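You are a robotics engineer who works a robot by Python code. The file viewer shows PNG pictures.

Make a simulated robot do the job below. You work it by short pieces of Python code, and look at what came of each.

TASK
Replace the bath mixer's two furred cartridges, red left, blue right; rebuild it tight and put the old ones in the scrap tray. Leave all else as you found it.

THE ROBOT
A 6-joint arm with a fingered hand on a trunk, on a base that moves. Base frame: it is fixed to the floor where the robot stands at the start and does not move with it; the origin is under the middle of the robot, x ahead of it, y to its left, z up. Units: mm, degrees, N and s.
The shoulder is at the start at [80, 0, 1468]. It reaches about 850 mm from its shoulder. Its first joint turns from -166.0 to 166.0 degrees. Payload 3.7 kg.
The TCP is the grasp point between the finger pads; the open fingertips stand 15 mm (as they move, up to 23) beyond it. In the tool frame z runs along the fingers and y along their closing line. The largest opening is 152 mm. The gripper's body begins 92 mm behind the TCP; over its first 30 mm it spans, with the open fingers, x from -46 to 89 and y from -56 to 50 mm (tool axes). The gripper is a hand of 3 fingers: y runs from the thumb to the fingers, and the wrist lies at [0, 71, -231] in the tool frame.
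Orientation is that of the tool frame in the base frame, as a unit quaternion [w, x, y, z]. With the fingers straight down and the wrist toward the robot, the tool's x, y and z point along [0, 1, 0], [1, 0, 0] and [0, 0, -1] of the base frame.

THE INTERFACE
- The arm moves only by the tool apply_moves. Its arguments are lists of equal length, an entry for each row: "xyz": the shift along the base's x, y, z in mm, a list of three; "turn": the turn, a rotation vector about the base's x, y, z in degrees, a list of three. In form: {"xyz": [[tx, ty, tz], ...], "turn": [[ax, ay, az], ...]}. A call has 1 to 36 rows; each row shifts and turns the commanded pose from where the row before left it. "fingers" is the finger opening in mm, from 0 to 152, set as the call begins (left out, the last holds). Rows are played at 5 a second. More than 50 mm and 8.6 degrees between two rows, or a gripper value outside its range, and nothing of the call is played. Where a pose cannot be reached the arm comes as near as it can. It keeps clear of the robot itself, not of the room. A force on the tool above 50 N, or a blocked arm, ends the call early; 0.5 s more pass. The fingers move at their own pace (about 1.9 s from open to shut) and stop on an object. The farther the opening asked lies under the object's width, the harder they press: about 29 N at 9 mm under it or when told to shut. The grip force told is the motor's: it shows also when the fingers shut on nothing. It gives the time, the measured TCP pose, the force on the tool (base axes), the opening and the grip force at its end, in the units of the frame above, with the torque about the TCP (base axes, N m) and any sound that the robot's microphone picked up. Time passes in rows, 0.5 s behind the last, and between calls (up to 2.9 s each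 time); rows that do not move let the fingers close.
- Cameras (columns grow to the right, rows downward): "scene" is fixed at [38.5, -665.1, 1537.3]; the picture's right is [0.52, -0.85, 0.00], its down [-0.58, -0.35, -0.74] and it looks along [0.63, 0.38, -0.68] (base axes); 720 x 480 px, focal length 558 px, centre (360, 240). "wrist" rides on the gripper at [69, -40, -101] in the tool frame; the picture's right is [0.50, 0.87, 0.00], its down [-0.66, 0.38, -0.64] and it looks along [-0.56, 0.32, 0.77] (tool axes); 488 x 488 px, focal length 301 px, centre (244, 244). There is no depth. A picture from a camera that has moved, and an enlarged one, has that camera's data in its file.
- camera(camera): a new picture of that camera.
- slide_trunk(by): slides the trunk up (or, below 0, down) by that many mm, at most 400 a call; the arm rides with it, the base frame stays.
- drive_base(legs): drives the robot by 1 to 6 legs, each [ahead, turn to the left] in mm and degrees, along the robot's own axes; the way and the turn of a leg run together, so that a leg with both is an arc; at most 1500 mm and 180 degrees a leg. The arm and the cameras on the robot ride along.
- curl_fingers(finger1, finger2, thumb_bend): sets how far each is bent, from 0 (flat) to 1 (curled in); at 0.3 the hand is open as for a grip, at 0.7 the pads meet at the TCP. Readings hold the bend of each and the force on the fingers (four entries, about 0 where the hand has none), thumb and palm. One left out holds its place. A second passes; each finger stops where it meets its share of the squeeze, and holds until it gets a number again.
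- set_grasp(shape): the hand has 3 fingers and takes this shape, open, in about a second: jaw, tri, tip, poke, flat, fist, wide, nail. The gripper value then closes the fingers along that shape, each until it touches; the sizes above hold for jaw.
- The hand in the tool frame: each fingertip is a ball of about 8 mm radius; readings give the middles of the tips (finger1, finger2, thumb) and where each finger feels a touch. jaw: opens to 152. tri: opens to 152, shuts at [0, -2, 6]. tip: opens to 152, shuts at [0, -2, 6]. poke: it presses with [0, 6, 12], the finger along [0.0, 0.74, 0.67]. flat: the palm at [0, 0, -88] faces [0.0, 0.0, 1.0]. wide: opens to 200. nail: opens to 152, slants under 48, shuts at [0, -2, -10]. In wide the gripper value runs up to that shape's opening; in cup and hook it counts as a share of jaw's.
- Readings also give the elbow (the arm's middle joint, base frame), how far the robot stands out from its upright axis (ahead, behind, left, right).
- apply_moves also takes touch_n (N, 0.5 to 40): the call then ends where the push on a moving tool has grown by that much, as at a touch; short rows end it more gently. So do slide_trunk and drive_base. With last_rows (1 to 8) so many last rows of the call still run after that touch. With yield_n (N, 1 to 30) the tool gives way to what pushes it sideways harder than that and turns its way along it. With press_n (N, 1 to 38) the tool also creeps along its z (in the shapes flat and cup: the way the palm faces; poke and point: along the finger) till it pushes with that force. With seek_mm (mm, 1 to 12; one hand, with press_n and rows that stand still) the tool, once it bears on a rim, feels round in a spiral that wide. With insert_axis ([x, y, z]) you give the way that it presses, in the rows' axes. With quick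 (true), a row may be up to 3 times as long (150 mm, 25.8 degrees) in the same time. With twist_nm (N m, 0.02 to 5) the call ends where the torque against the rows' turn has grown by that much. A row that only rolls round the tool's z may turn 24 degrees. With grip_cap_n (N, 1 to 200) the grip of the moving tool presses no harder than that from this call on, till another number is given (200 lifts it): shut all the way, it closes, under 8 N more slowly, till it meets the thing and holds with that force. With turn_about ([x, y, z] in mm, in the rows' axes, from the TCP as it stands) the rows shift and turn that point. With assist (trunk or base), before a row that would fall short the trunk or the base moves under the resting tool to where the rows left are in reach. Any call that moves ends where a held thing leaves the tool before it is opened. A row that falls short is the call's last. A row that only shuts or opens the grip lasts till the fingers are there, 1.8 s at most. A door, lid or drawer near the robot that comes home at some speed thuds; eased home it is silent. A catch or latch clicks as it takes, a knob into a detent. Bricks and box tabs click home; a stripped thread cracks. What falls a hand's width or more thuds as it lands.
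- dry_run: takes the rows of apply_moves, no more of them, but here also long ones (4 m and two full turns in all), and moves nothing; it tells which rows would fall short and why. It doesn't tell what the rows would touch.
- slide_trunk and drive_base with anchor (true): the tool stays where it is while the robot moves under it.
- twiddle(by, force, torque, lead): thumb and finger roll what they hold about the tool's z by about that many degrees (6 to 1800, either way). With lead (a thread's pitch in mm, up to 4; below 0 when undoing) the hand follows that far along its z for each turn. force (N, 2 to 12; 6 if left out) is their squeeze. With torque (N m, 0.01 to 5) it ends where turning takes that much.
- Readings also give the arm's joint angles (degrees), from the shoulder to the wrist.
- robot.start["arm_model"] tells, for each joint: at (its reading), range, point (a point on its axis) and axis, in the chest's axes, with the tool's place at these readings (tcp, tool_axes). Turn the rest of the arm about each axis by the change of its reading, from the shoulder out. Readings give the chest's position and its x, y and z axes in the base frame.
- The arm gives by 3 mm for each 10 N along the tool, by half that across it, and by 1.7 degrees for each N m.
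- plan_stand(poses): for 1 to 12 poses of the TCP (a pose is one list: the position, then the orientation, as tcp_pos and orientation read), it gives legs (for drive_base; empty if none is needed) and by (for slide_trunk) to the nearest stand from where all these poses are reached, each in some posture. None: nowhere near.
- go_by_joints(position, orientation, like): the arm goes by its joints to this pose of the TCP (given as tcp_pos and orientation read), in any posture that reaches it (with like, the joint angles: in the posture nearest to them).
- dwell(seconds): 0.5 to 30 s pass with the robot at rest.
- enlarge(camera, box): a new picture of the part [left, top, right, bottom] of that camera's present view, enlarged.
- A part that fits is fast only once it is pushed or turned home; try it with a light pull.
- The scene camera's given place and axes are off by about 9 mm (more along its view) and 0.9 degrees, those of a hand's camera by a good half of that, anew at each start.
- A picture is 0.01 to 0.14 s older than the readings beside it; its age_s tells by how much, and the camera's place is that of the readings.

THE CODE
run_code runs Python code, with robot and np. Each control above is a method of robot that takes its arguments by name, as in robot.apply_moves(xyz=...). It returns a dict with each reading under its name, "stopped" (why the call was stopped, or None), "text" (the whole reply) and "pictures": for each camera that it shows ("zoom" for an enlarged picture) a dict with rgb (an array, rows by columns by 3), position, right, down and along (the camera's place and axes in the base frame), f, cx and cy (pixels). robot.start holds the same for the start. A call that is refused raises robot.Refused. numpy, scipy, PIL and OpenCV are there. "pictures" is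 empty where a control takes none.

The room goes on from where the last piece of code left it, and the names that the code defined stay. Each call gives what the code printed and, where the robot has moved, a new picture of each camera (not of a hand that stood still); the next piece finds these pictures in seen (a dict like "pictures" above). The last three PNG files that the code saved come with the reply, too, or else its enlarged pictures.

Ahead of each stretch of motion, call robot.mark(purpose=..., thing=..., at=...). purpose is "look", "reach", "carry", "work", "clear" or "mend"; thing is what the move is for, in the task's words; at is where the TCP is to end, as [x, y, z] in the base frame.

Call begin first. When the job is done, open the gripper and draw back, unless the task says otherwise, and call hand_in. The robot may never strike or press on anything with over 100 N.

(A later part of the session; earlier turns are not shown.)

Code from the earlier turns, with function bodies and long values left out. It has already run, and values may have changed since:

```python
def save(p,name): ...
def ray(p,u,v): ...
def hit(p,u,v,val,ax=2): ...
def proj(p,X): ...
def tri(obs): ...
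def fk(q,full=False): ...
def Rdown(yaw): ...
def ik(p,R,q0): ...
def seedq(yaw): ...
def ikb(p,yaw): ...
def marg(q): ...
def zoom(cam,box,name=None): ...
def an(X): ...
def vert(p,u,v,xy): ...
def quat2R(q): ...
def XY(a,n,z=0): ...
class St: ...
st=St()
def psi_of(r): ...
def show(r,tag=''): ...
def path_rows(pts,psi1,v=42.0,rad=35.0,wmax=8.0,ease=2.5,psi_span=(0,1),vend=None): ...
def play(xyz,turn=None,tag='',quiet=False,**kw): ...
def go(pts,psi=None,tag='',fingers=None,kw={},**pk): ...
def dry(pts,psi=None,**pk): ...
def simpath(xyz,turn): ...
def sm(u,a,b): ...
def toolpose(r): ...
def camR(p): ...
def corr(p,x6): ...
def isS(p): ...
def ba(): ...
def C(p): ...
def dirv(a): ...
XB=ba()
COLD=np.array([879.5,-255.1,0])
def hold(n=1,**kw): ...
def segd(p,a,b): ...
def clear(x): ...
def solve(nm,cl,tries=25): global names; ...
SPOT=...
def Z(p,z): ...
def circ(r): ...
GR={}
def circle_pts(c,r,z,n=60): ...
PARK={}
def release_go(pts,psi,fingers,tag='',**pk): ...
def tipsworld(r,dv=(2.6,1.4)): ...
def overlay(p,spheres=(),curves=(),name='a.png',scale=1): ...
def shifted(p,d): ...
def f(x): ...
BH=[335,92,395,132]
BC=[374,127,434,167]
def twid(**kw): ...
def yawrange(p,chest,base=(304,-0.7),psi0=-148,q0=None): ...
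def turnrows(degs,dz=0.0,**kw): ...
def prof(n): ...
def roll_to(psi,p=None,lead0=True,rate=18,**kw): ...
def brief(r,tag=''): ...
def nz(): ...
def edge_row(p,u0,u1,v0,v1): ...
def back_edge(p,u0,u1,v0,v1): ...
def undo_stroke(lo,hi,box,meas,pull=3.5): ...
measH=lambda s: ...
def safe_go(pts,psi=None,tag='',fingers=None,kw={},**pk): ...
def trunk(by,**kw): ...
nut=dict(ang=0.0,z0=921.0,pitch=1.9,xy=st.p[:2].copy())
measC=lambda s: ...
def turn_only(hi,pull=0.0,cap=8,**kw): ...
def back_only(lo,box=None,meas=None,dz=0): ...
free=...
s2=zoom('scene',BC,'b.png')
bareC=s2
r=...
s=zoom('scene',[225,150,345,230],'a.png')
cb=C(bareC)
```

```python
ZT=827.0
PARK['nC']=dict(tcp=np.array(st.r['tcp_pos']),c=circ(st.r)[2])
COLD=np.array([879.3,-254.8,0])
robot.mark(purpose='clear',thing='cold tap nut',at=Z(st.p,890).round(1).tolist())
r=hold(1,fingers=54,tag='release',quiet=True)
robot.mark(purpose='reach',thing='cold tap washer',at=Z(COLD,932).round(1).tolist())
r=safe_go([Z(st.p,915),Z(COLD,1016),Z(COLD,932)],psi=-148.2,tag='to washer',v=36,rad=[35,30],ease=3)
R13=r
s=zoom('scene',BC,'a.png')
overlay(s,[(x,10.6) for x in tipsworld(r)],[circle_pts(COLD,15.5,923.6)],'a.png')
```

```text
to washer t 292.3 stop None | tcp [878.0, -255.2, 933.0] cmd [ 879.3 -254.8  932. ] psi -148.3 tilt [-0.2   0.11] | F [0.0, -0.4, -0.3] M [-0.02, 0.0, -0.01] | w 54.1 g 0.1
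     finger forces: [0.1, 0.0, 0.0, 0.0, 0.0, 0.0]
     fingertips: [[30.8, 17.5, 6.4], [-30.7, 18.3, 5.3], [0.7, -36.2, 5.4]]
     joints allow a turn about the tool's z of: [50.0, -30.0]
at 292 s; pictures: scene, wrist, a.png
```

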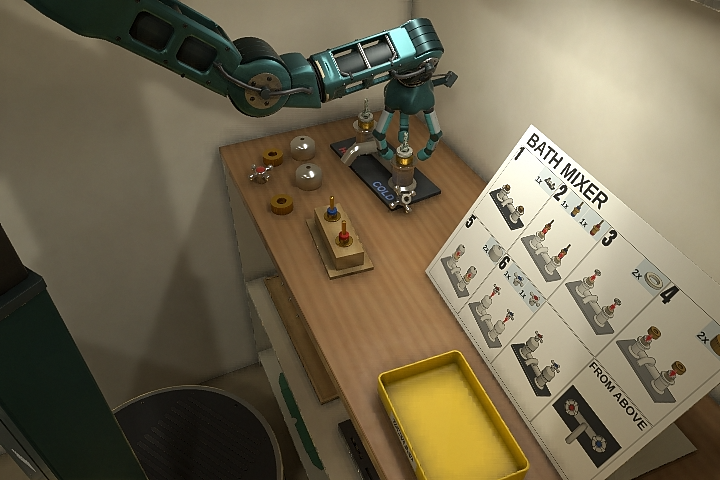

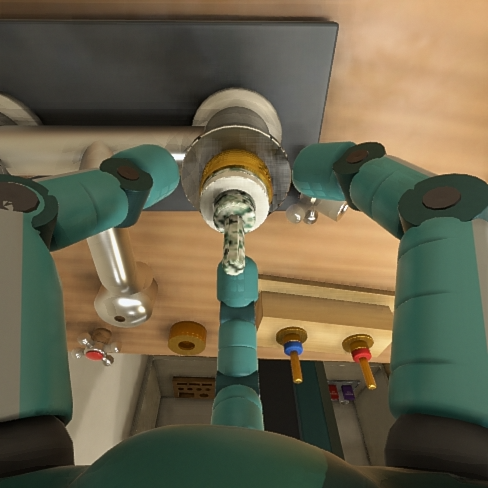

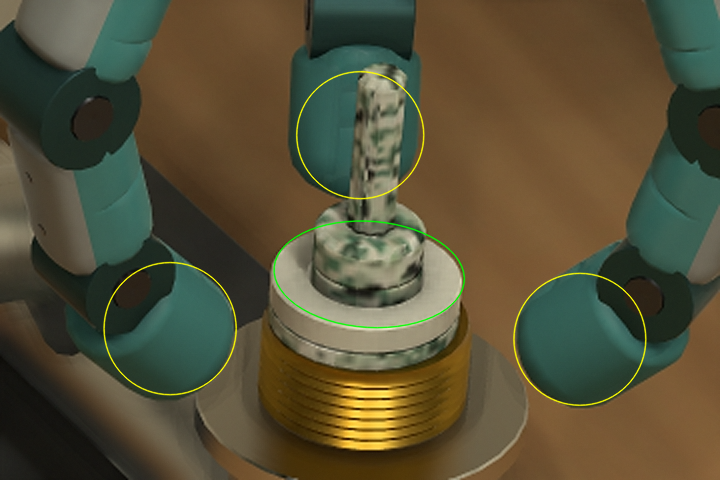

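```python
r=hold(1,fingers=0,grip_cap_n=5,tag='grip washer'); print(circ(r))
GR['wC']=dict(tcp=r['tcp_pos'],tips=r['fingertips'])
s=zoom('scene',BC,'a.png')
robot.mark(purpose='carry',thing='cold tap washer',at=Z(SPOT['wC'],845).round(1).tolist())
r=play([[0,0,3],[0,0,5],[0,0,4]],tag='lift')
s=zoom('scene',BC,'b.png')
```

```text
grip washer t 294.0 stop None | tcp [878.5, -254.7, 933.4] cmd [ 879.3 -254.8  932. ] psi -148.3 tilt [-0.1   0.06] | F [0.3, -0.1, 0.6] M [0.03, 0.02, 0.0] | w 25.7 g 4.1
     mean force: [0.37, 0.21, 0.44]
     finger forces: [3.5, 2.5, 0.0, 0.0, 3.6, 0.1]
     fingertips: [[18.4, 10.8, 6.4], [-17.7, 11.0, 6.3], [0.1, -20.0, 6.0]]
     touch: [[14.0, 8.1, 8.7], [-12.7, 9.4, 8.8], [1.4, -14.2, 8.9]]
     joints allow a turn about the tool's z of: [50.0, -30.0]
(array([0.29, 0.72]), np.float64(20.722396299590176), array([ 878.03, -255.32,  927.17]))
lift t 295.4 stop stopped in row 3: the held thing left the tool; the commanded pose is now the measured one | tcp [877.8, -254.1, 944.8] cmd [ 877.8 -254.1  944.8] psi -148.3 tilt [-0.2   0.11] | F [0.7, 0.2, -1.3] M [-0.03, 0.0, 0.02] | w 20.7 g 3.3
     finger forces: [0.0, 0.0, 0.0, 0.1, 0.2, 0.0]
     fingertips: [[13.7, 8.3, 3.8], [-13.9, 7.7, 4.1], [0.1, -14.3, 5.1]]
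     joints allow a turn about the tool's z of: [50.0, -30.0]
     stopped in row 3: the held thing left the tool; the commanded pose is now the measured one
at 296 s; pictures: scene, wrist, a.png, b.png
```

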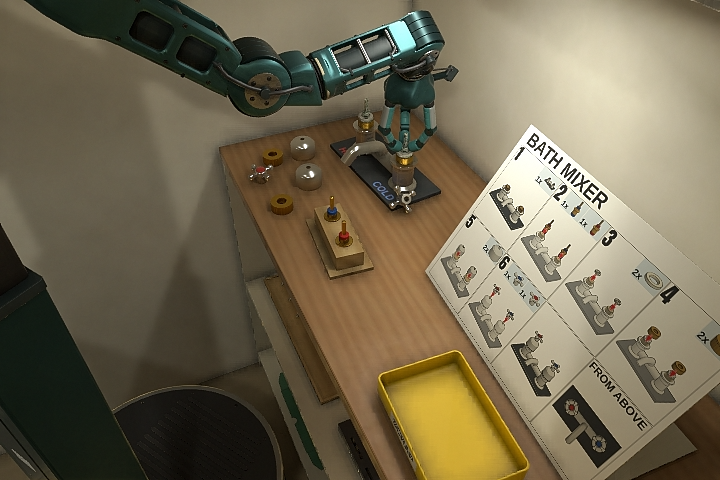

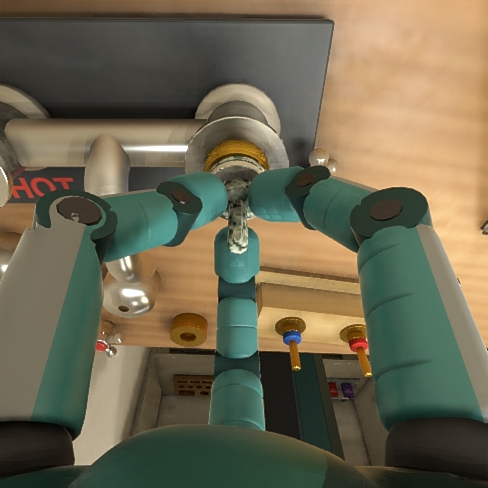

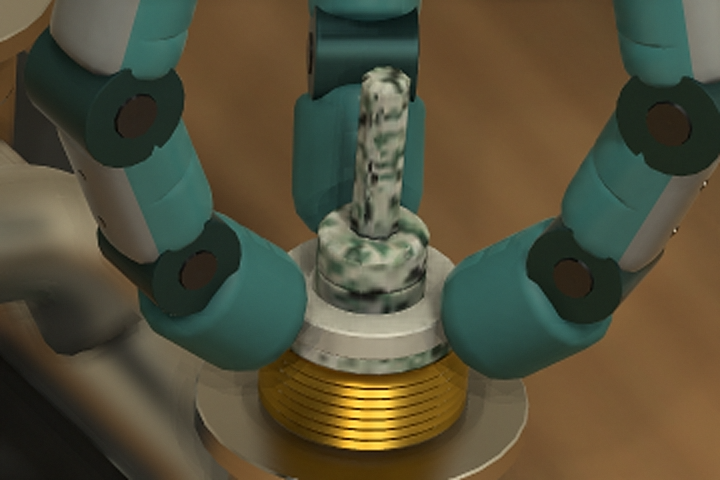

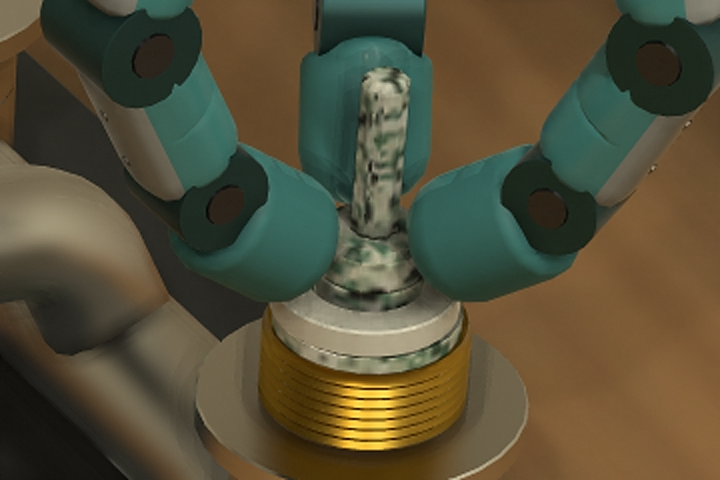

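```python
robot.mark(purpose='mend',thing='cold tap washer',at=Z(COLD,929.5).round(1).tolist())
d=np.array([879.0,-255.2,929.3])-st.p
r=play([np.zeros(3)]+[d*w for w in (0.25,0.4,0.25,0.1)],fingers=44,tag='down again')
s=zoom('scene',BC,'a.png')
overlay(s,[(x,10.6) for x in tipsworld(r)],[circle_pts(COLD,15.5,923.6)],'a.png')
w=zoom('wrist',[150,120,330,300],'b.png')
```

```text
down again t 298.0 stop None | tcp [878.4, -257.4, 928.8] cmd [ 879.  -255.2  929.3] psi -148.3 tilt [-0.2   0.11] | F [-0.2, -0.2, 0.0] M [-0.03, 0.0, 0.01] | w 43.0 g 0.1
     finger forces: [0.0, 0.1, 0.0, 0.1, 0.1, 0.0]
     fingertips: [[26.5, 15.4, 5.5], [-26.4, 14.7, 5.5], [0.1, -30.7, 5.7]]
     joints allow a turn about the tool's z of: [50.0, -30.0]
at 298 s; pictures: scene, wrist, a.png, b.png
```

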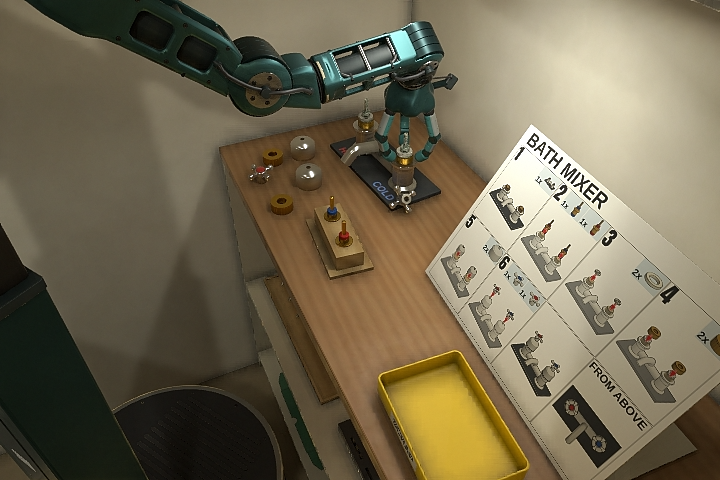

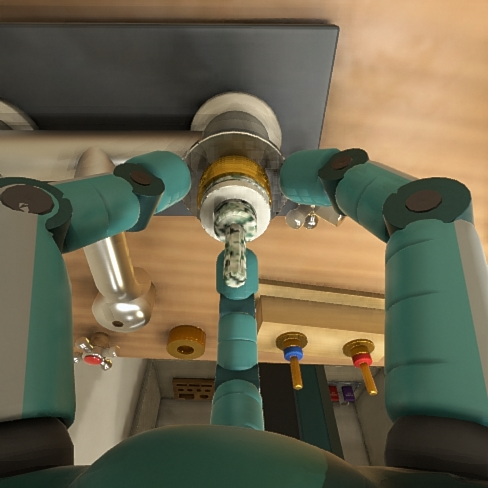

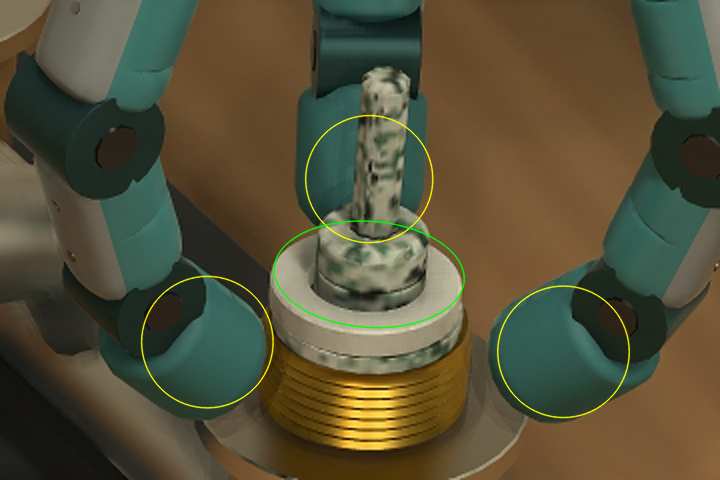

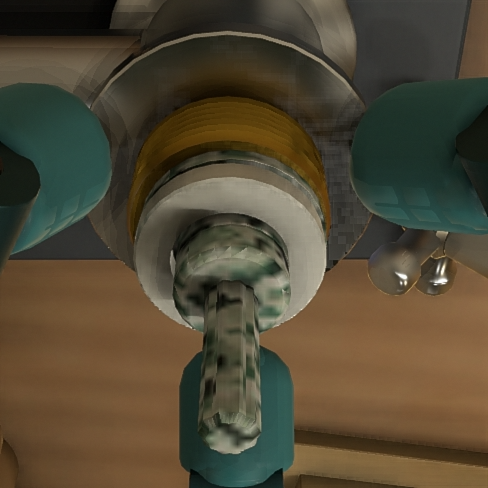

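```python
r=hold(1,fingers=0,grip_cap_n=6,tag='grip washer'); print(circ(r))
GR['wC']=dict(tcp=r['tcp_pos'],tips=r['fingertips'])
s=zoom('scene',BC,'a.png')
w=zoom('wrist',[150,120,330,300],'b.png')
```

```text
grip washer t 299.4 stop None | tcp [878.3, -257.2, 929.2] cmd [ 879.  -255.2  929.3] psi -148.3 tilt [-0.36  0.07] | F [-0.1, -0.1, 0.1] M [0.01, -0.02, -0.04] | w 27.5 g 3.9
     mean force: [-0.27, 0.44, 0.37]
     finger forces: [4.7, 5.0, 0.0, 0.1, 4.5, 0.1]
     fingertips: [[19.4, 11.0, 6.0], [-18.4, 9.7, 5.7], [0.1, -20.9, 5.9]]
     touch: [[13.4, 7.5, 6.3], [-12.9, 6.9, 6.9], [1.2, -15.1, 5.7]]
     joints allow a turn about the tool's z of: [50.0, -30.0]
(array([0.84, 0.44]), np.float64(21.353052182889257), array([ 878.33, -258.14,  923.33]))
at 299 s; pictures: scene, wrist, a.png, b.png
```

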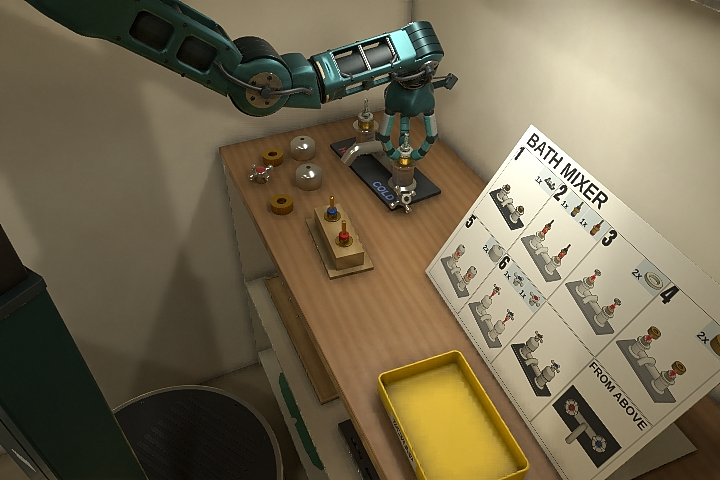

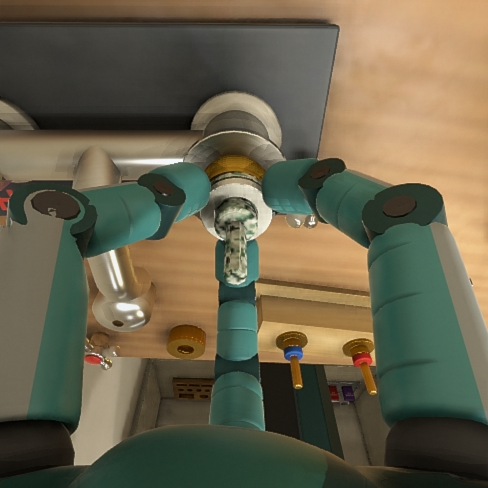

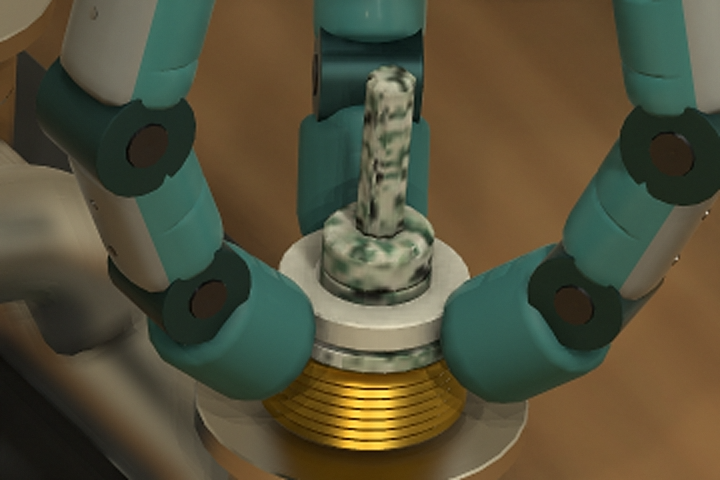

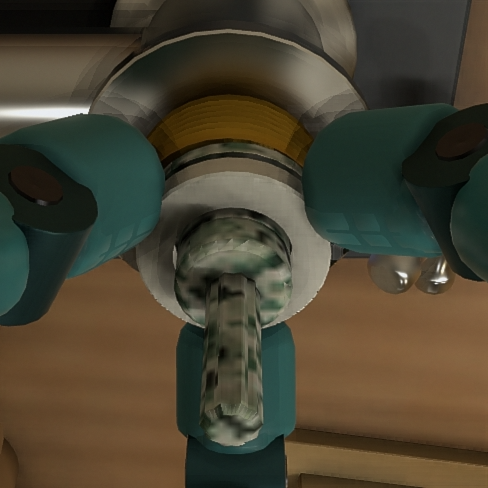

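```python
robot.mark(purpose='carry',thing='cold tap washer',at=Z(SPOT['wC'],845).round(1).tolist())
r=play([[0,0,2],[0,0,4],[0,0,4],[0,0,3]],tag='lift')
s=zoom('scene',BC,'b.png')
```

```text
lift t 300.6 stop None | tcp [878.3, -257.6, 941.8] cmd [ 879.  -255.2  942.3] psi -148.3 tilt [-0.36  0.07] | F [-0.7, 0.6, -0.1] M [-0.01, 0.0, -0.03] | w 26.2 g 4.7
     finger forces: [3.8, 3.9, 0.0, 0.1, 3.8, 0.0]
     fingertips: [[19.4, 11.0, 6.0], [-18.4, 9.7, 5.7], [0.1, -20.9, 5.9]]
     touch: [[11.7, 8.4, 5.9], [-13.2, 6.7, 5.9], [1.5, -15.4, 5.6]]
     joints allow a turn about the tool's z of: [50.0, -30.0]
at 301 s; pictures: scene, wrist, b.png
```

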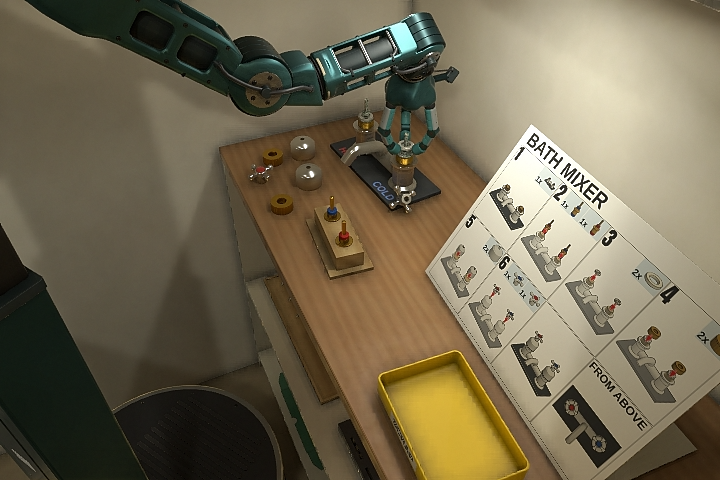

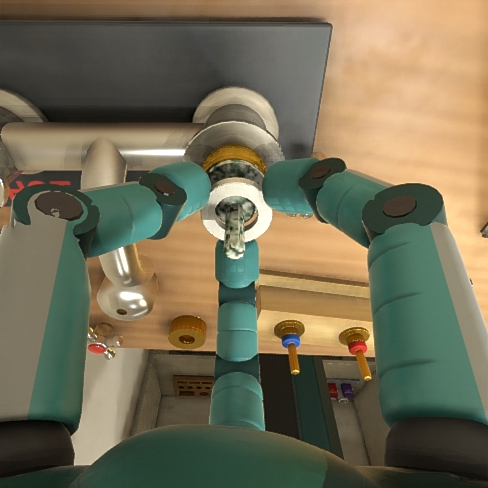

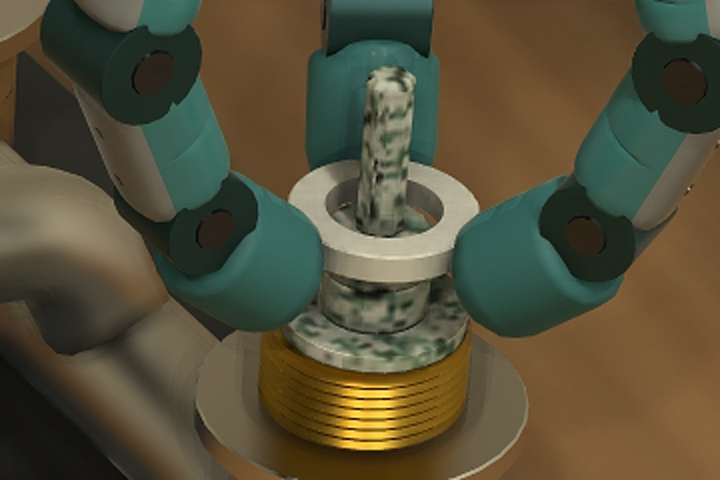

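```python
NB=Z(XB['spB'],0);NR=Z(XB['spR'],0)
robot.mark(purpose='carry',thing='cold washer onto the new blue cartridge',at=Z(NB,885).round(1).tolist())
r=safe_go([Z(st.p,998),Z(NB,962),Z(NB,899)],psi=-168,tag='carry washer',v=30,rad=[20,28],ease=3.5,psi_span=(0.15,0.6))
BB=[302,187,362,227]
s=zoom('scene',BB,'a.png')
w=zoom('wrist',[150,120,330,300],'b.png')
```

```text
carry washer t 304.1 stop None | tcp [688.4, -212.5, 899.6] cmd [ 689.1  -211.21  899.  ] psi -168.0 tilt [-0.2   0.31] | F [-0.2, -0.1, 0.7] M [-0.01, 0.02, -0.02] | w 27.3 g 4.2
     finger forces: [3.8, 3.6, 0.0, 0.0, 3.9, 0.0]
     fingertips: [[19.4, 11.0, 6.0], [-18.4, 9.7, 5.7], [0.1, -20.9, 5.9]]
     touch: [[13.2, 8.3, 6.4], [-12.7, 6.7, 5.8], [1.3, -14.2, 6.2]]
     joints allow a turn about the tool's z of: [40.0, -40.0]
at 304 s; pictures: scene, wrist, a.png, b.png
```

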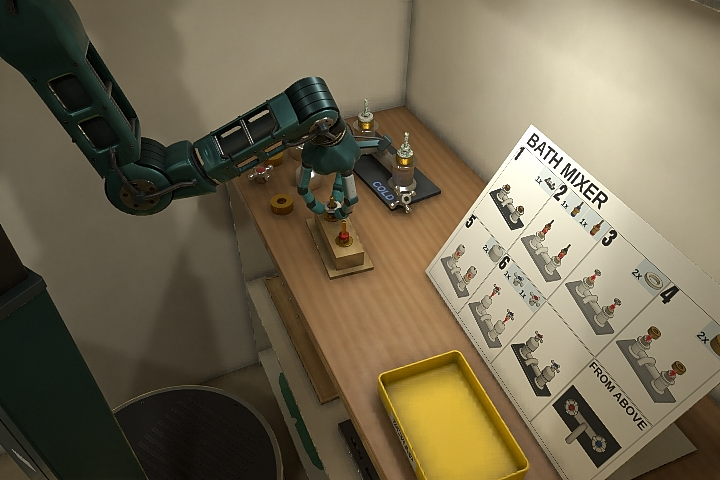

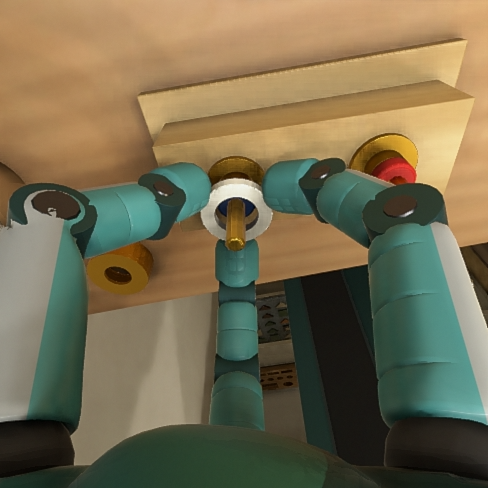

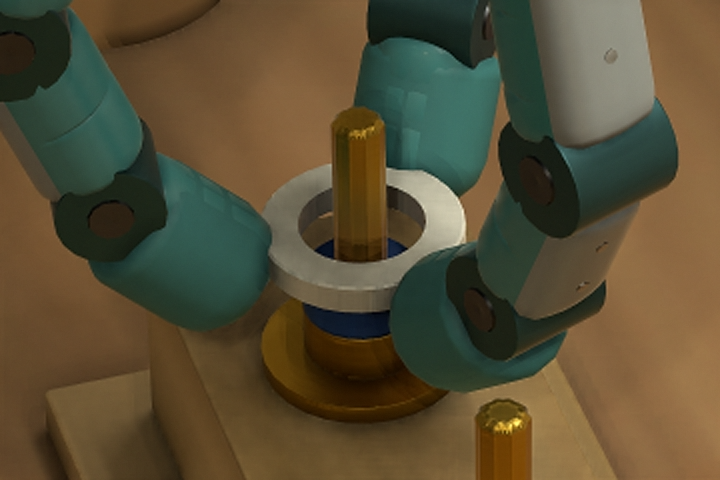

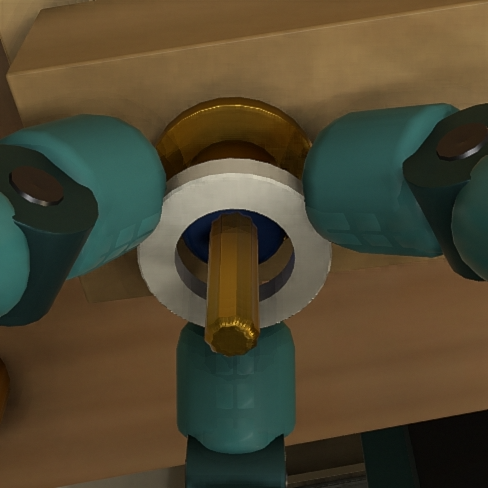

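```python
r=play([[0,0.3,-3],[0,0.1,-3]]+[[0,0,-1.7]]*5,tag='lower washer',touch_n=2.5)
s=zoom('scene',BB,'a.png')
w=zoom('wrist',[150,120,330,300],'b.png')
```

```text
lower washer t 306.3 stop stopped in row 7: the force on the tool changed by as much as was asked; the commanded pose now lies on the row's line, as far along as the tool got | tcp [689.6, -212.9, 887.5] cmd [ 689.6 -212.9  887.5] psi -168.0 tilt [-0.2   0.31] | F [-0.4, 0.6, 0.7] M [0.01, 0.02, 0.01] | w 28.0 g 4.8
     finger forces: [4.2, 4.6, 0.0, 0.0, 4.1, 0.1]
     fingertips: [[19.4, 11.0, 6.0], [-18.4, 9.7, 5.7], [0.1, -20.9, 5.9]]
     touch: [[12.7, 8.5, 5.5], [-13.3, 7.8, 6.4], [1.2, -15.2, 6.0]]
     joints allow a turn about the tool's z of: [40.0, -50.0]
     stopped in row 7: the force on the tool changed by as much as was asked; the commanded pose now lies on the row's line, as far along as the tool got
at 306 s; pictures: scene, wrist, a.png, b.png
```

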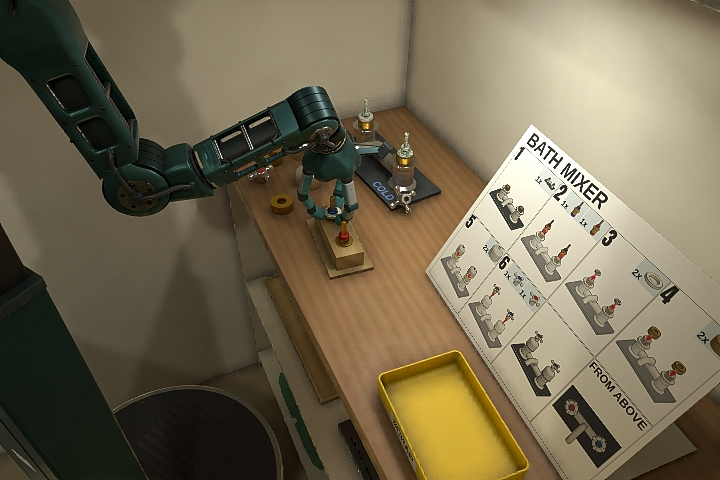

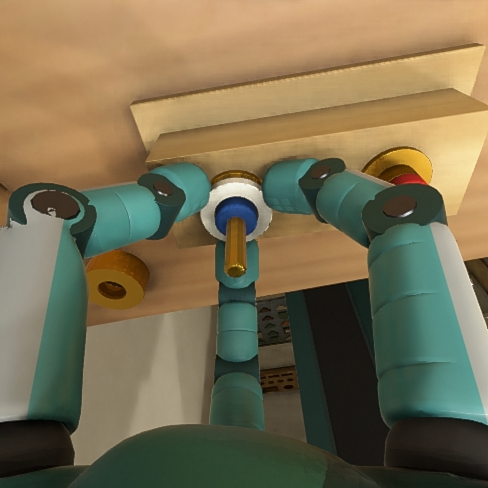

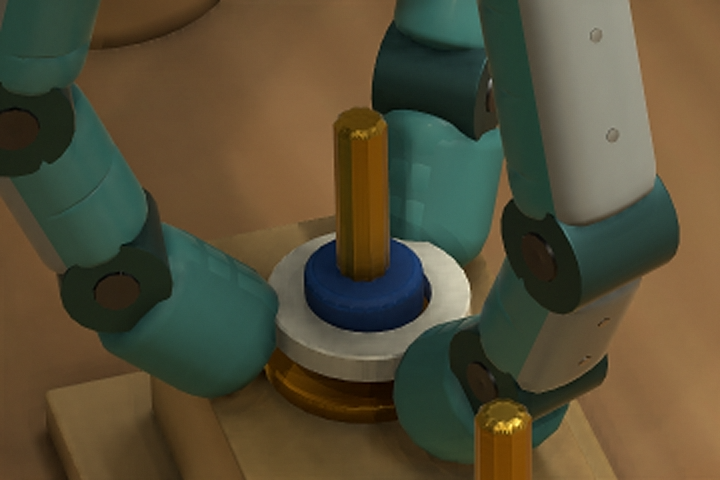

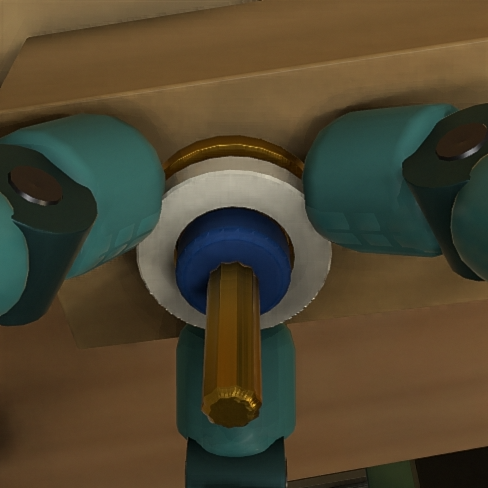

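```python
robot.mark(purpose='clear',thing='cold washer',at=Z(st.p,935).round(1).tolist())
r=hold(1,fingers=44,tag='release',quiet=True)
s=zoom('scene',BB,'c.png')
HOT=np.array([949.3,-123.4,0])
robot.mark(purpose='reach',thing='hot tap washer',at=Z(HOT,929).round(1).tolist())
r=safe_go([Z(st.p,958),Z(HOT,1016),Z(HOT,929.5)],psi=-148.2,tag='to washer',v=36,rad=[25,30],ease=3,psi_span=(0.2,0.8))
s=zoom('scene',BH,'a.png')
overlay(s,[(x,10.6) for x in tipsworld(r)],[circle_pts(HOT,15.5,923.4)],'a.png')
w=zoom('wrist',[150,120,330,300],'b.png')
s=zoom('scene',BB,'c.png')
```

```text
to washer t 310.8 stop None | tcp [949.2, -124.0, 928.4] cmd [ 949.3 -123.4  929.5] psi -148.3 tilt [-0.26  0.01] | F [0.3, 0.4, 0.0] M [0.01, 0.01, 0.02] | w 43.7 g 0.1
     finger forces: [0.1, 0.0, 0.0, 0.0, 0.0, 0.0]
     fingertips: [[27.2, 14.5, 6.1], [-25.5, 15.5, 5.8], [-0.1, -29.9, 6.1]]
     joints allow a turn about the tool's z of: [30.0, -30.0]
at 311 s; pictures: scene, wrist, a.png, b.png, c.png
```

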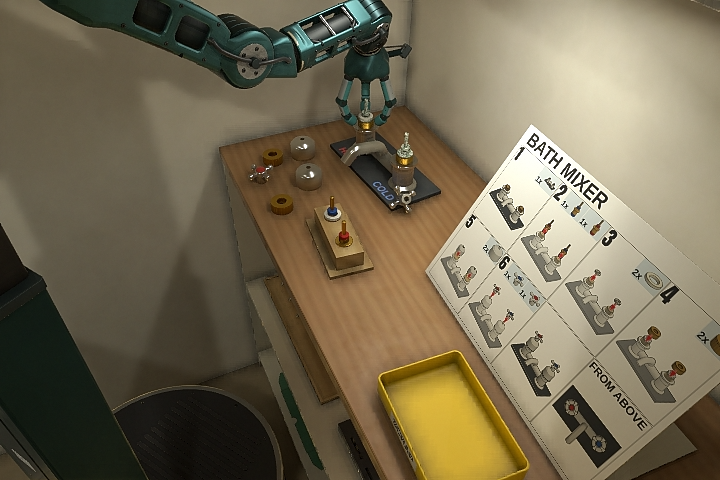

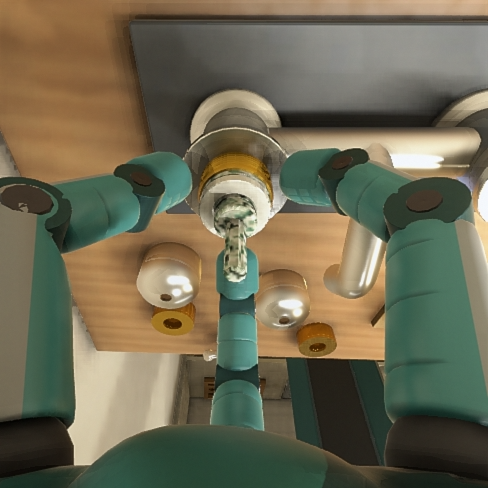

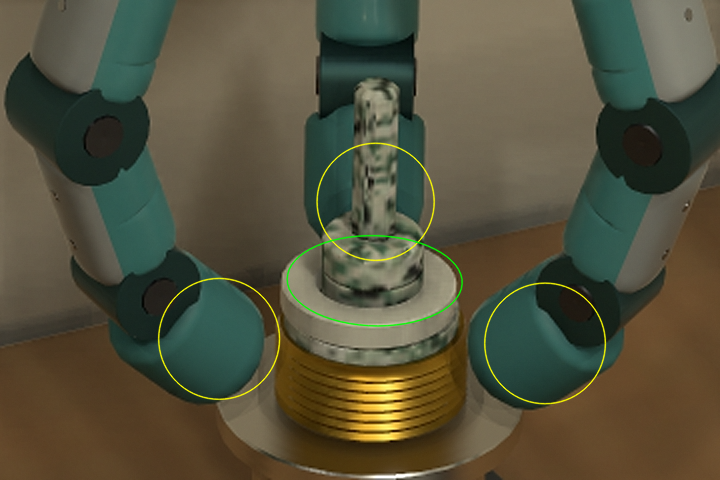

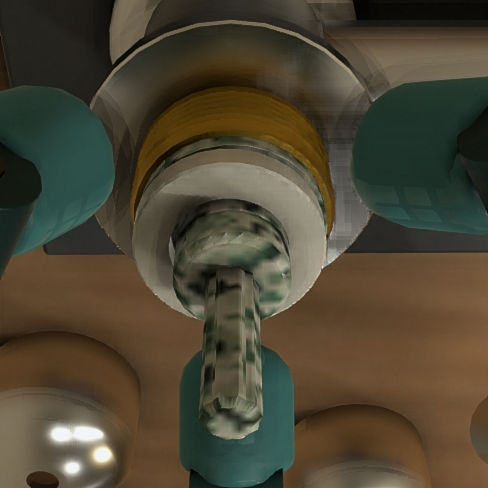

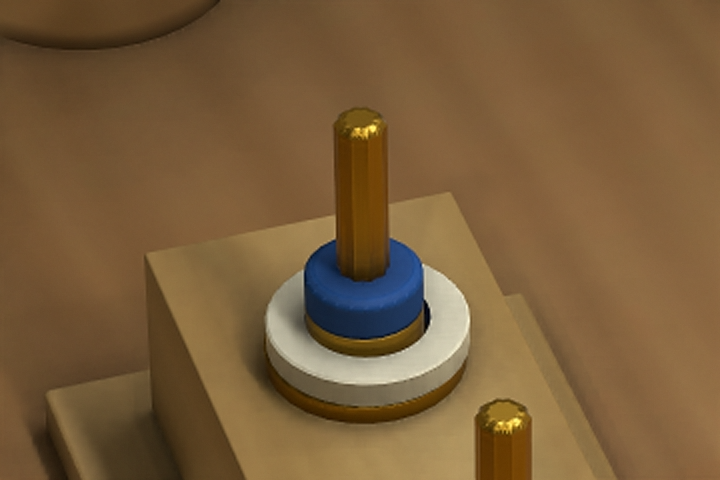

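```python
d=1.5*dirv(-45)+[0,0,-1.0]
r=play([d],tag='settle',quiet=True);brief(r)
r=hold(1,fingers=0,grip_cap_n=6,tag='grip washer'); print(circ(r))
tz=[t[2] for t in r['touch']] if 'touch' in r else None;print(tz)
s=zoom('scene',BH,'a.png')
w=zoom('wrist',[150,120,330,300],'b.png')
if tz and np.mean(tz)<7.4:
    robot.mark(purpose='carry',thing='hot washer onto the new red cartridge',at=Z(NR,885).round(1).tolist())
    r=play([[0,0,2],[0,0,4],[0,0,4],[0,0,3]],tag='lift')
    s=zoom('scene',BH,'c.png')
```

```text
t 311.2 tcp [949.7, -124.7, 927.8] psi -148.4 F [-0.5, 0.2, -0.4] Mz 0.03 w 43.7 g 0.1 c [0.6 0.3] []
grip washer t 312.5 stop None | tcp [949.5, -124.8, 928.2] cmd [ 950.36 -124.46  928.5 ] psi -148.3 tilt [-0.21 -0.14] | F [0.3, -0.1, 0.7] M [-0.01, -0.01, 0.04] | w 28.5 g 5.8
     mean force: [0.04, 0.07, 0.16]
     finger forces: [4.3, 4.3, 0.0, 0.0, 4.3, 0.1]
     fingertips: [[18.9, 10.4, 6.4], [-18.1, 9.7, 6.7], [-0.2, -22.0, 5.7]]
     touch: [[12.8, 6.3, 7.7], [-12.0, 7.9, 6.8], [0.7, -15.9, 6.6]]
     joints allow a turn about the tool's z of: [30.0, -20.0]
(array([ 0.6 , -0.64]), np.float64(21.371885749791165), array([ 950.34, -124.99,  921.93]))
[7.7, 6.8, 6.6]
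lift t 313.7 stop None | tcp [950.3, -122.9, 939.2] cmd [ 950.36 -124.46  941.5 ] psi -148.3 tilt [-0.21 -0.14] | F [-0.2, 0.0, -0.4] M [0.0, 0.06, 0.0] | w 27.8 g 5.9
     finger forces: [4.2, 4.1, 0.1, 0.0, 4.2, 0.0]
     fingertips: [[18.9, 10.4, 6.4], [-18.1, 9.7, 6.7], [-0.1, -20.5, 5.8]]
     touch: [[12.9, 7.5, 6.1], [-12.5, 7.4, 6.4], [-0.1, -16.4, 5.9]]
     joints allow a turn about the tool's z of: [30.0, -30.0]
at 314 s; pictures: scene, wrist, a.png, b.png, c.png
```

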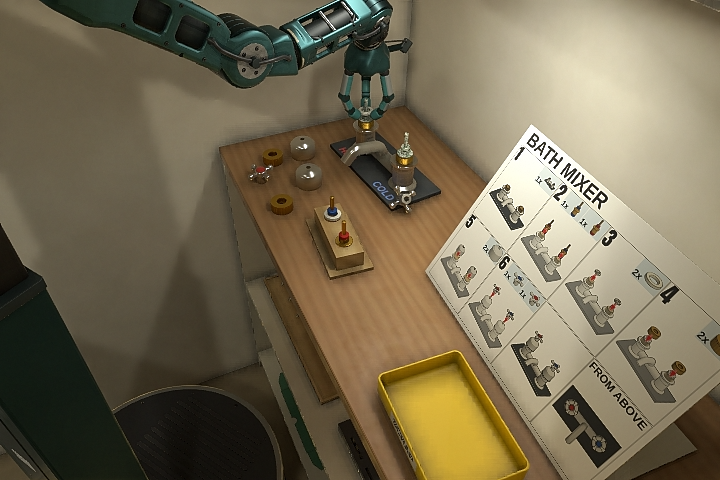

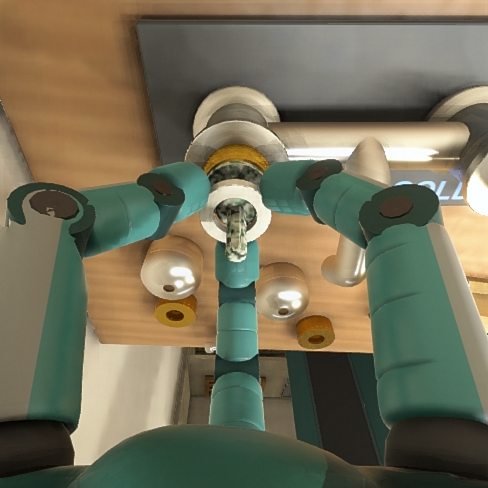

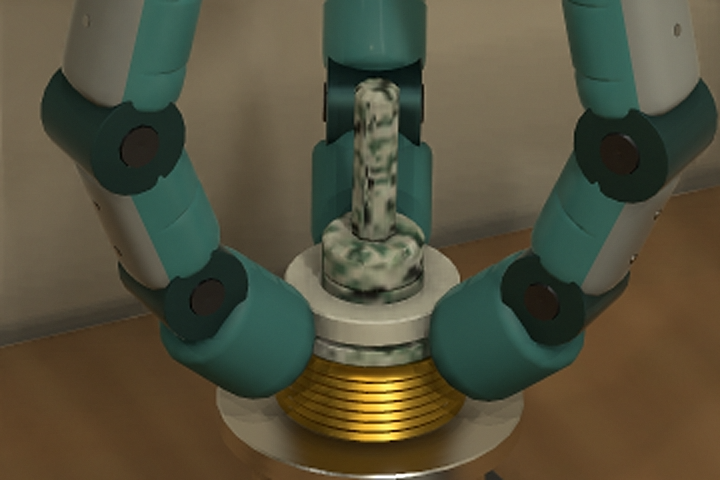

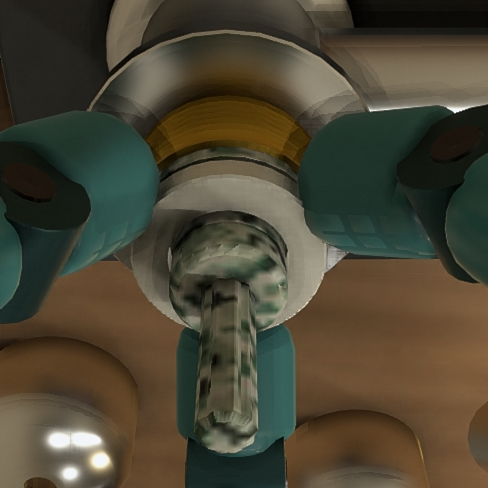

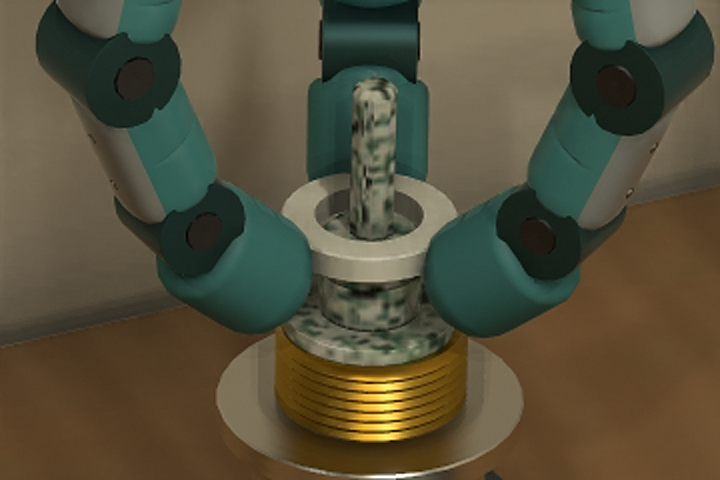

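```python
r=safe_go([Z(st.p,1000),Z(NR,958),Z(NR,899)],psi=-170,tag='carry washer',v=34,rad=[20,24],ease=3.5,psi_span=(0.15,0.6))
BR=[314,211,374,251]
s=zoom('scene',BR,'a.png')
w=zoom('wrist',[150,120,330,300],'b.png')
```

```text
carry washer t 317.4 stop None | tcp [644.7, -265.5, 896.2] cmd [ 645.32 -265.45  899.  ] psi -170.0 tilt [-0.25  0.06] | F [-0.2, -0.7, 0.5] M [0.0, 0.0, 0.03] | w 27.8 g 5.5
     finger forces: [4.2, 4.4, 0.0, 0.0, 4.4, 0.0]
     fingertips: [[18.9, 10.4, 6.4], [-18.1, 9.7, 6.7], [-0.1, -20.5, 5.8]]
     touch: [[13.0, 6.7, 6.5], [-12.3, 8.1, 6.3], [0.0, -15.4, 6.0]]
     joints allow a turn about the tool's z of: [40.0, -30.0]
at 317 s; pictures: scene, wrist, a.png, b.png
```

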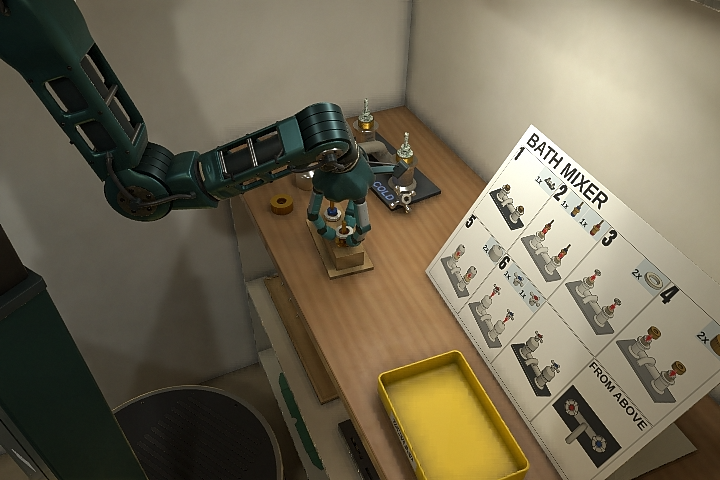

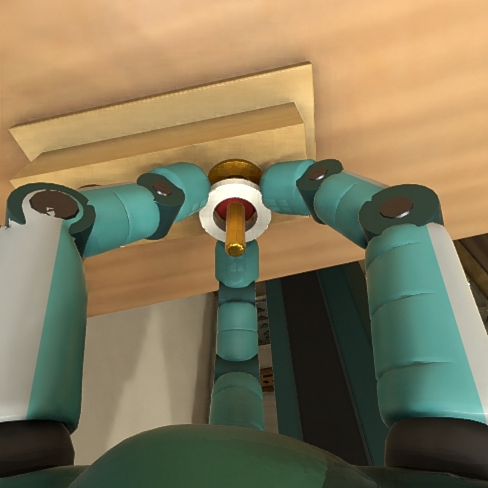

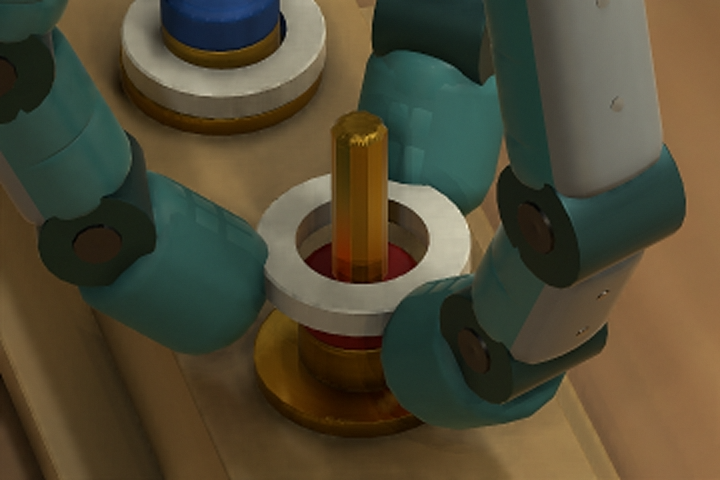

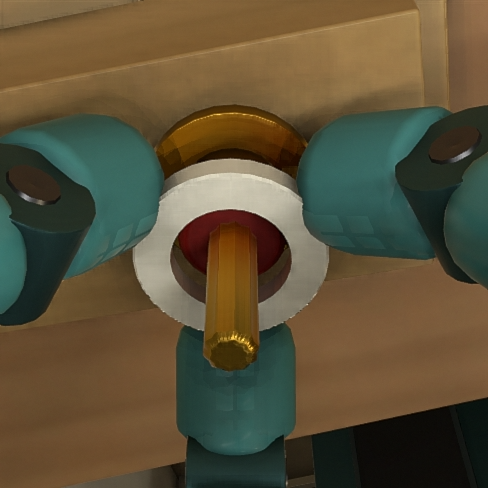

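```python
r=play([[-0.2,0.2,-3],[0,0,-2]]+[[0,0,-1.6]]*4,tag='lower washer',touch_n=2.5)
s=zoom('scene',BR,'a.png')
if r['tcp_pos'][2]<889:
    robot.mark(purpose='clear',thing='hot washer',at=Z(st.p,935).round(1).tolist())
    r=hold(1,fingers=42,tag='release',quiet=True)
    robot.mark(purpose='reach',thing='old hot cartridge',at=Z(HOT,950).round(1).tolist())
    r=safe_go([Z(st.p,962),Z(HOT,1012),Z(HOT,950)],psi=-148.2,tag='to old cartridge',v=38,rad=[22,26],ease=3,psi_span=(0.3,0.85))
    s=zoom('scene',BR,'b.png')
    w=zoom('wrist',[150,120,330,300],'c.png')
```

```text
lower washer t 318.7 stop stopped in row 4: the force on the tool changed by as much as was asked; the commanded pose now lies on the row's line, as far along as the tool got | tcp [645.0, -265.7, 891.1] cmd [ 645.  -265.7  891.1] psi -170.0 tilt [-0.25  0.06] | F [0.5, 0.4, 0.0] M [0.01, 0.02, -0.01] | w 27.7 g 5.6
     finger forces: [4.6, 4.7, 0.0, 0.0, 4.5, 0.0]
     fingertips: [[18.9, 10.4, 6.4], [-18.1, 9.7, 6.7], [-0.1, -20.5, 5.8]]
     touch: [[13.1, 7.4, 6.0], [-12.1, 7.7, 6.3], [0.1, -16.1, 6.5]]
     joints allow a turn about the tool's z of: [40.0, -40.0]
     stopped in row 4: the force on the tool changed by as much as was asked; the commanded pose now lies on the row's line, as far along as the tool got
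at 319 s; pictures: scene, wrist, a.png
```

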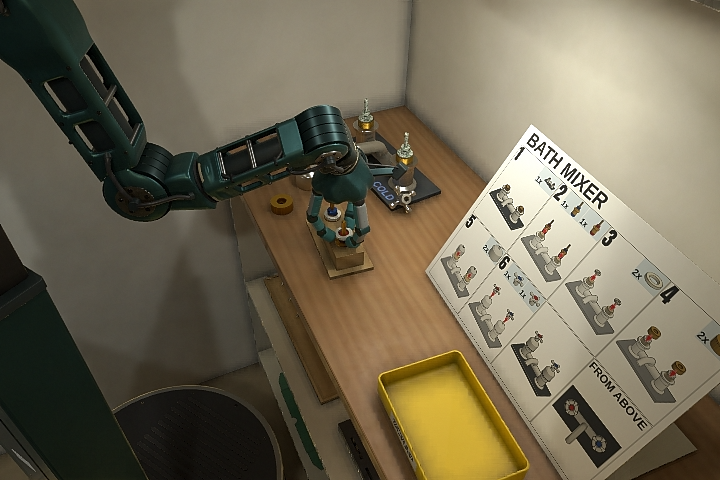

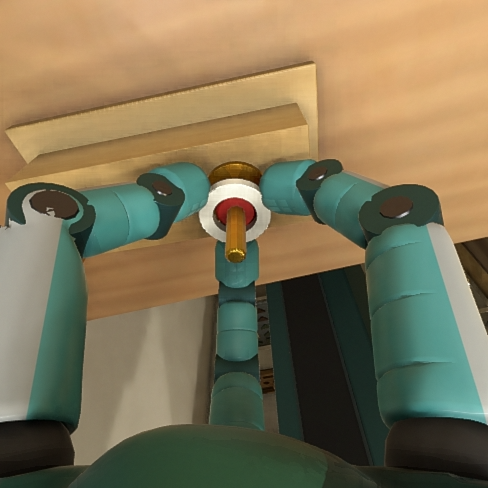

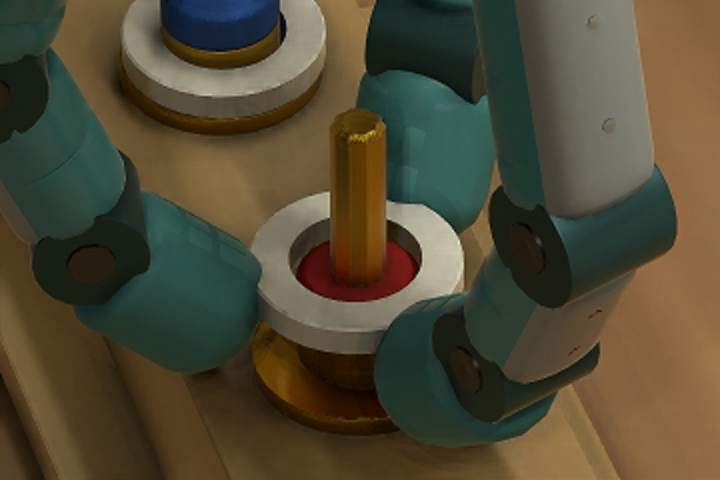

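```python
r=play([0.4*dirv(-58)+[0,0,-0.5]]+[[0,0,-1.3]]*4,tag='lower washer',touch_n=3)
s=zoom('scene',BR,'a.png')
w=zoom('wrist',[150,120,330,300],'c.png')
```

```text
lower washer t 320.2 stop None | tcp [644.6, -264.7, 887.3] cmd [ 645.21 -266.04  885.4 ] psi -170.0 tilt [-0.25  0.06] | F [0.2, -0.1, 0.3] M [0.02, -0.03, 0.0] | w 27.7 g 5.9
     finger forces: [4.6, 4.8, 0.0, 0.0, 4.7, 0.1]
     fingertips: [[18.9, 10.4, 6.4], [-18.1, 9.7, 6.7], [-0.1, -20.5, 5.8]]
     touch: [[12.3, 6.6, 6.5], [-12.0, 8.1, 6.5], [0.5, -16.2, 6.6]]
     joints allow a turn about the tool's z of: [40.0, -40.0]
at 320 s; pictures: scene, wrist, a.png, c.png
```

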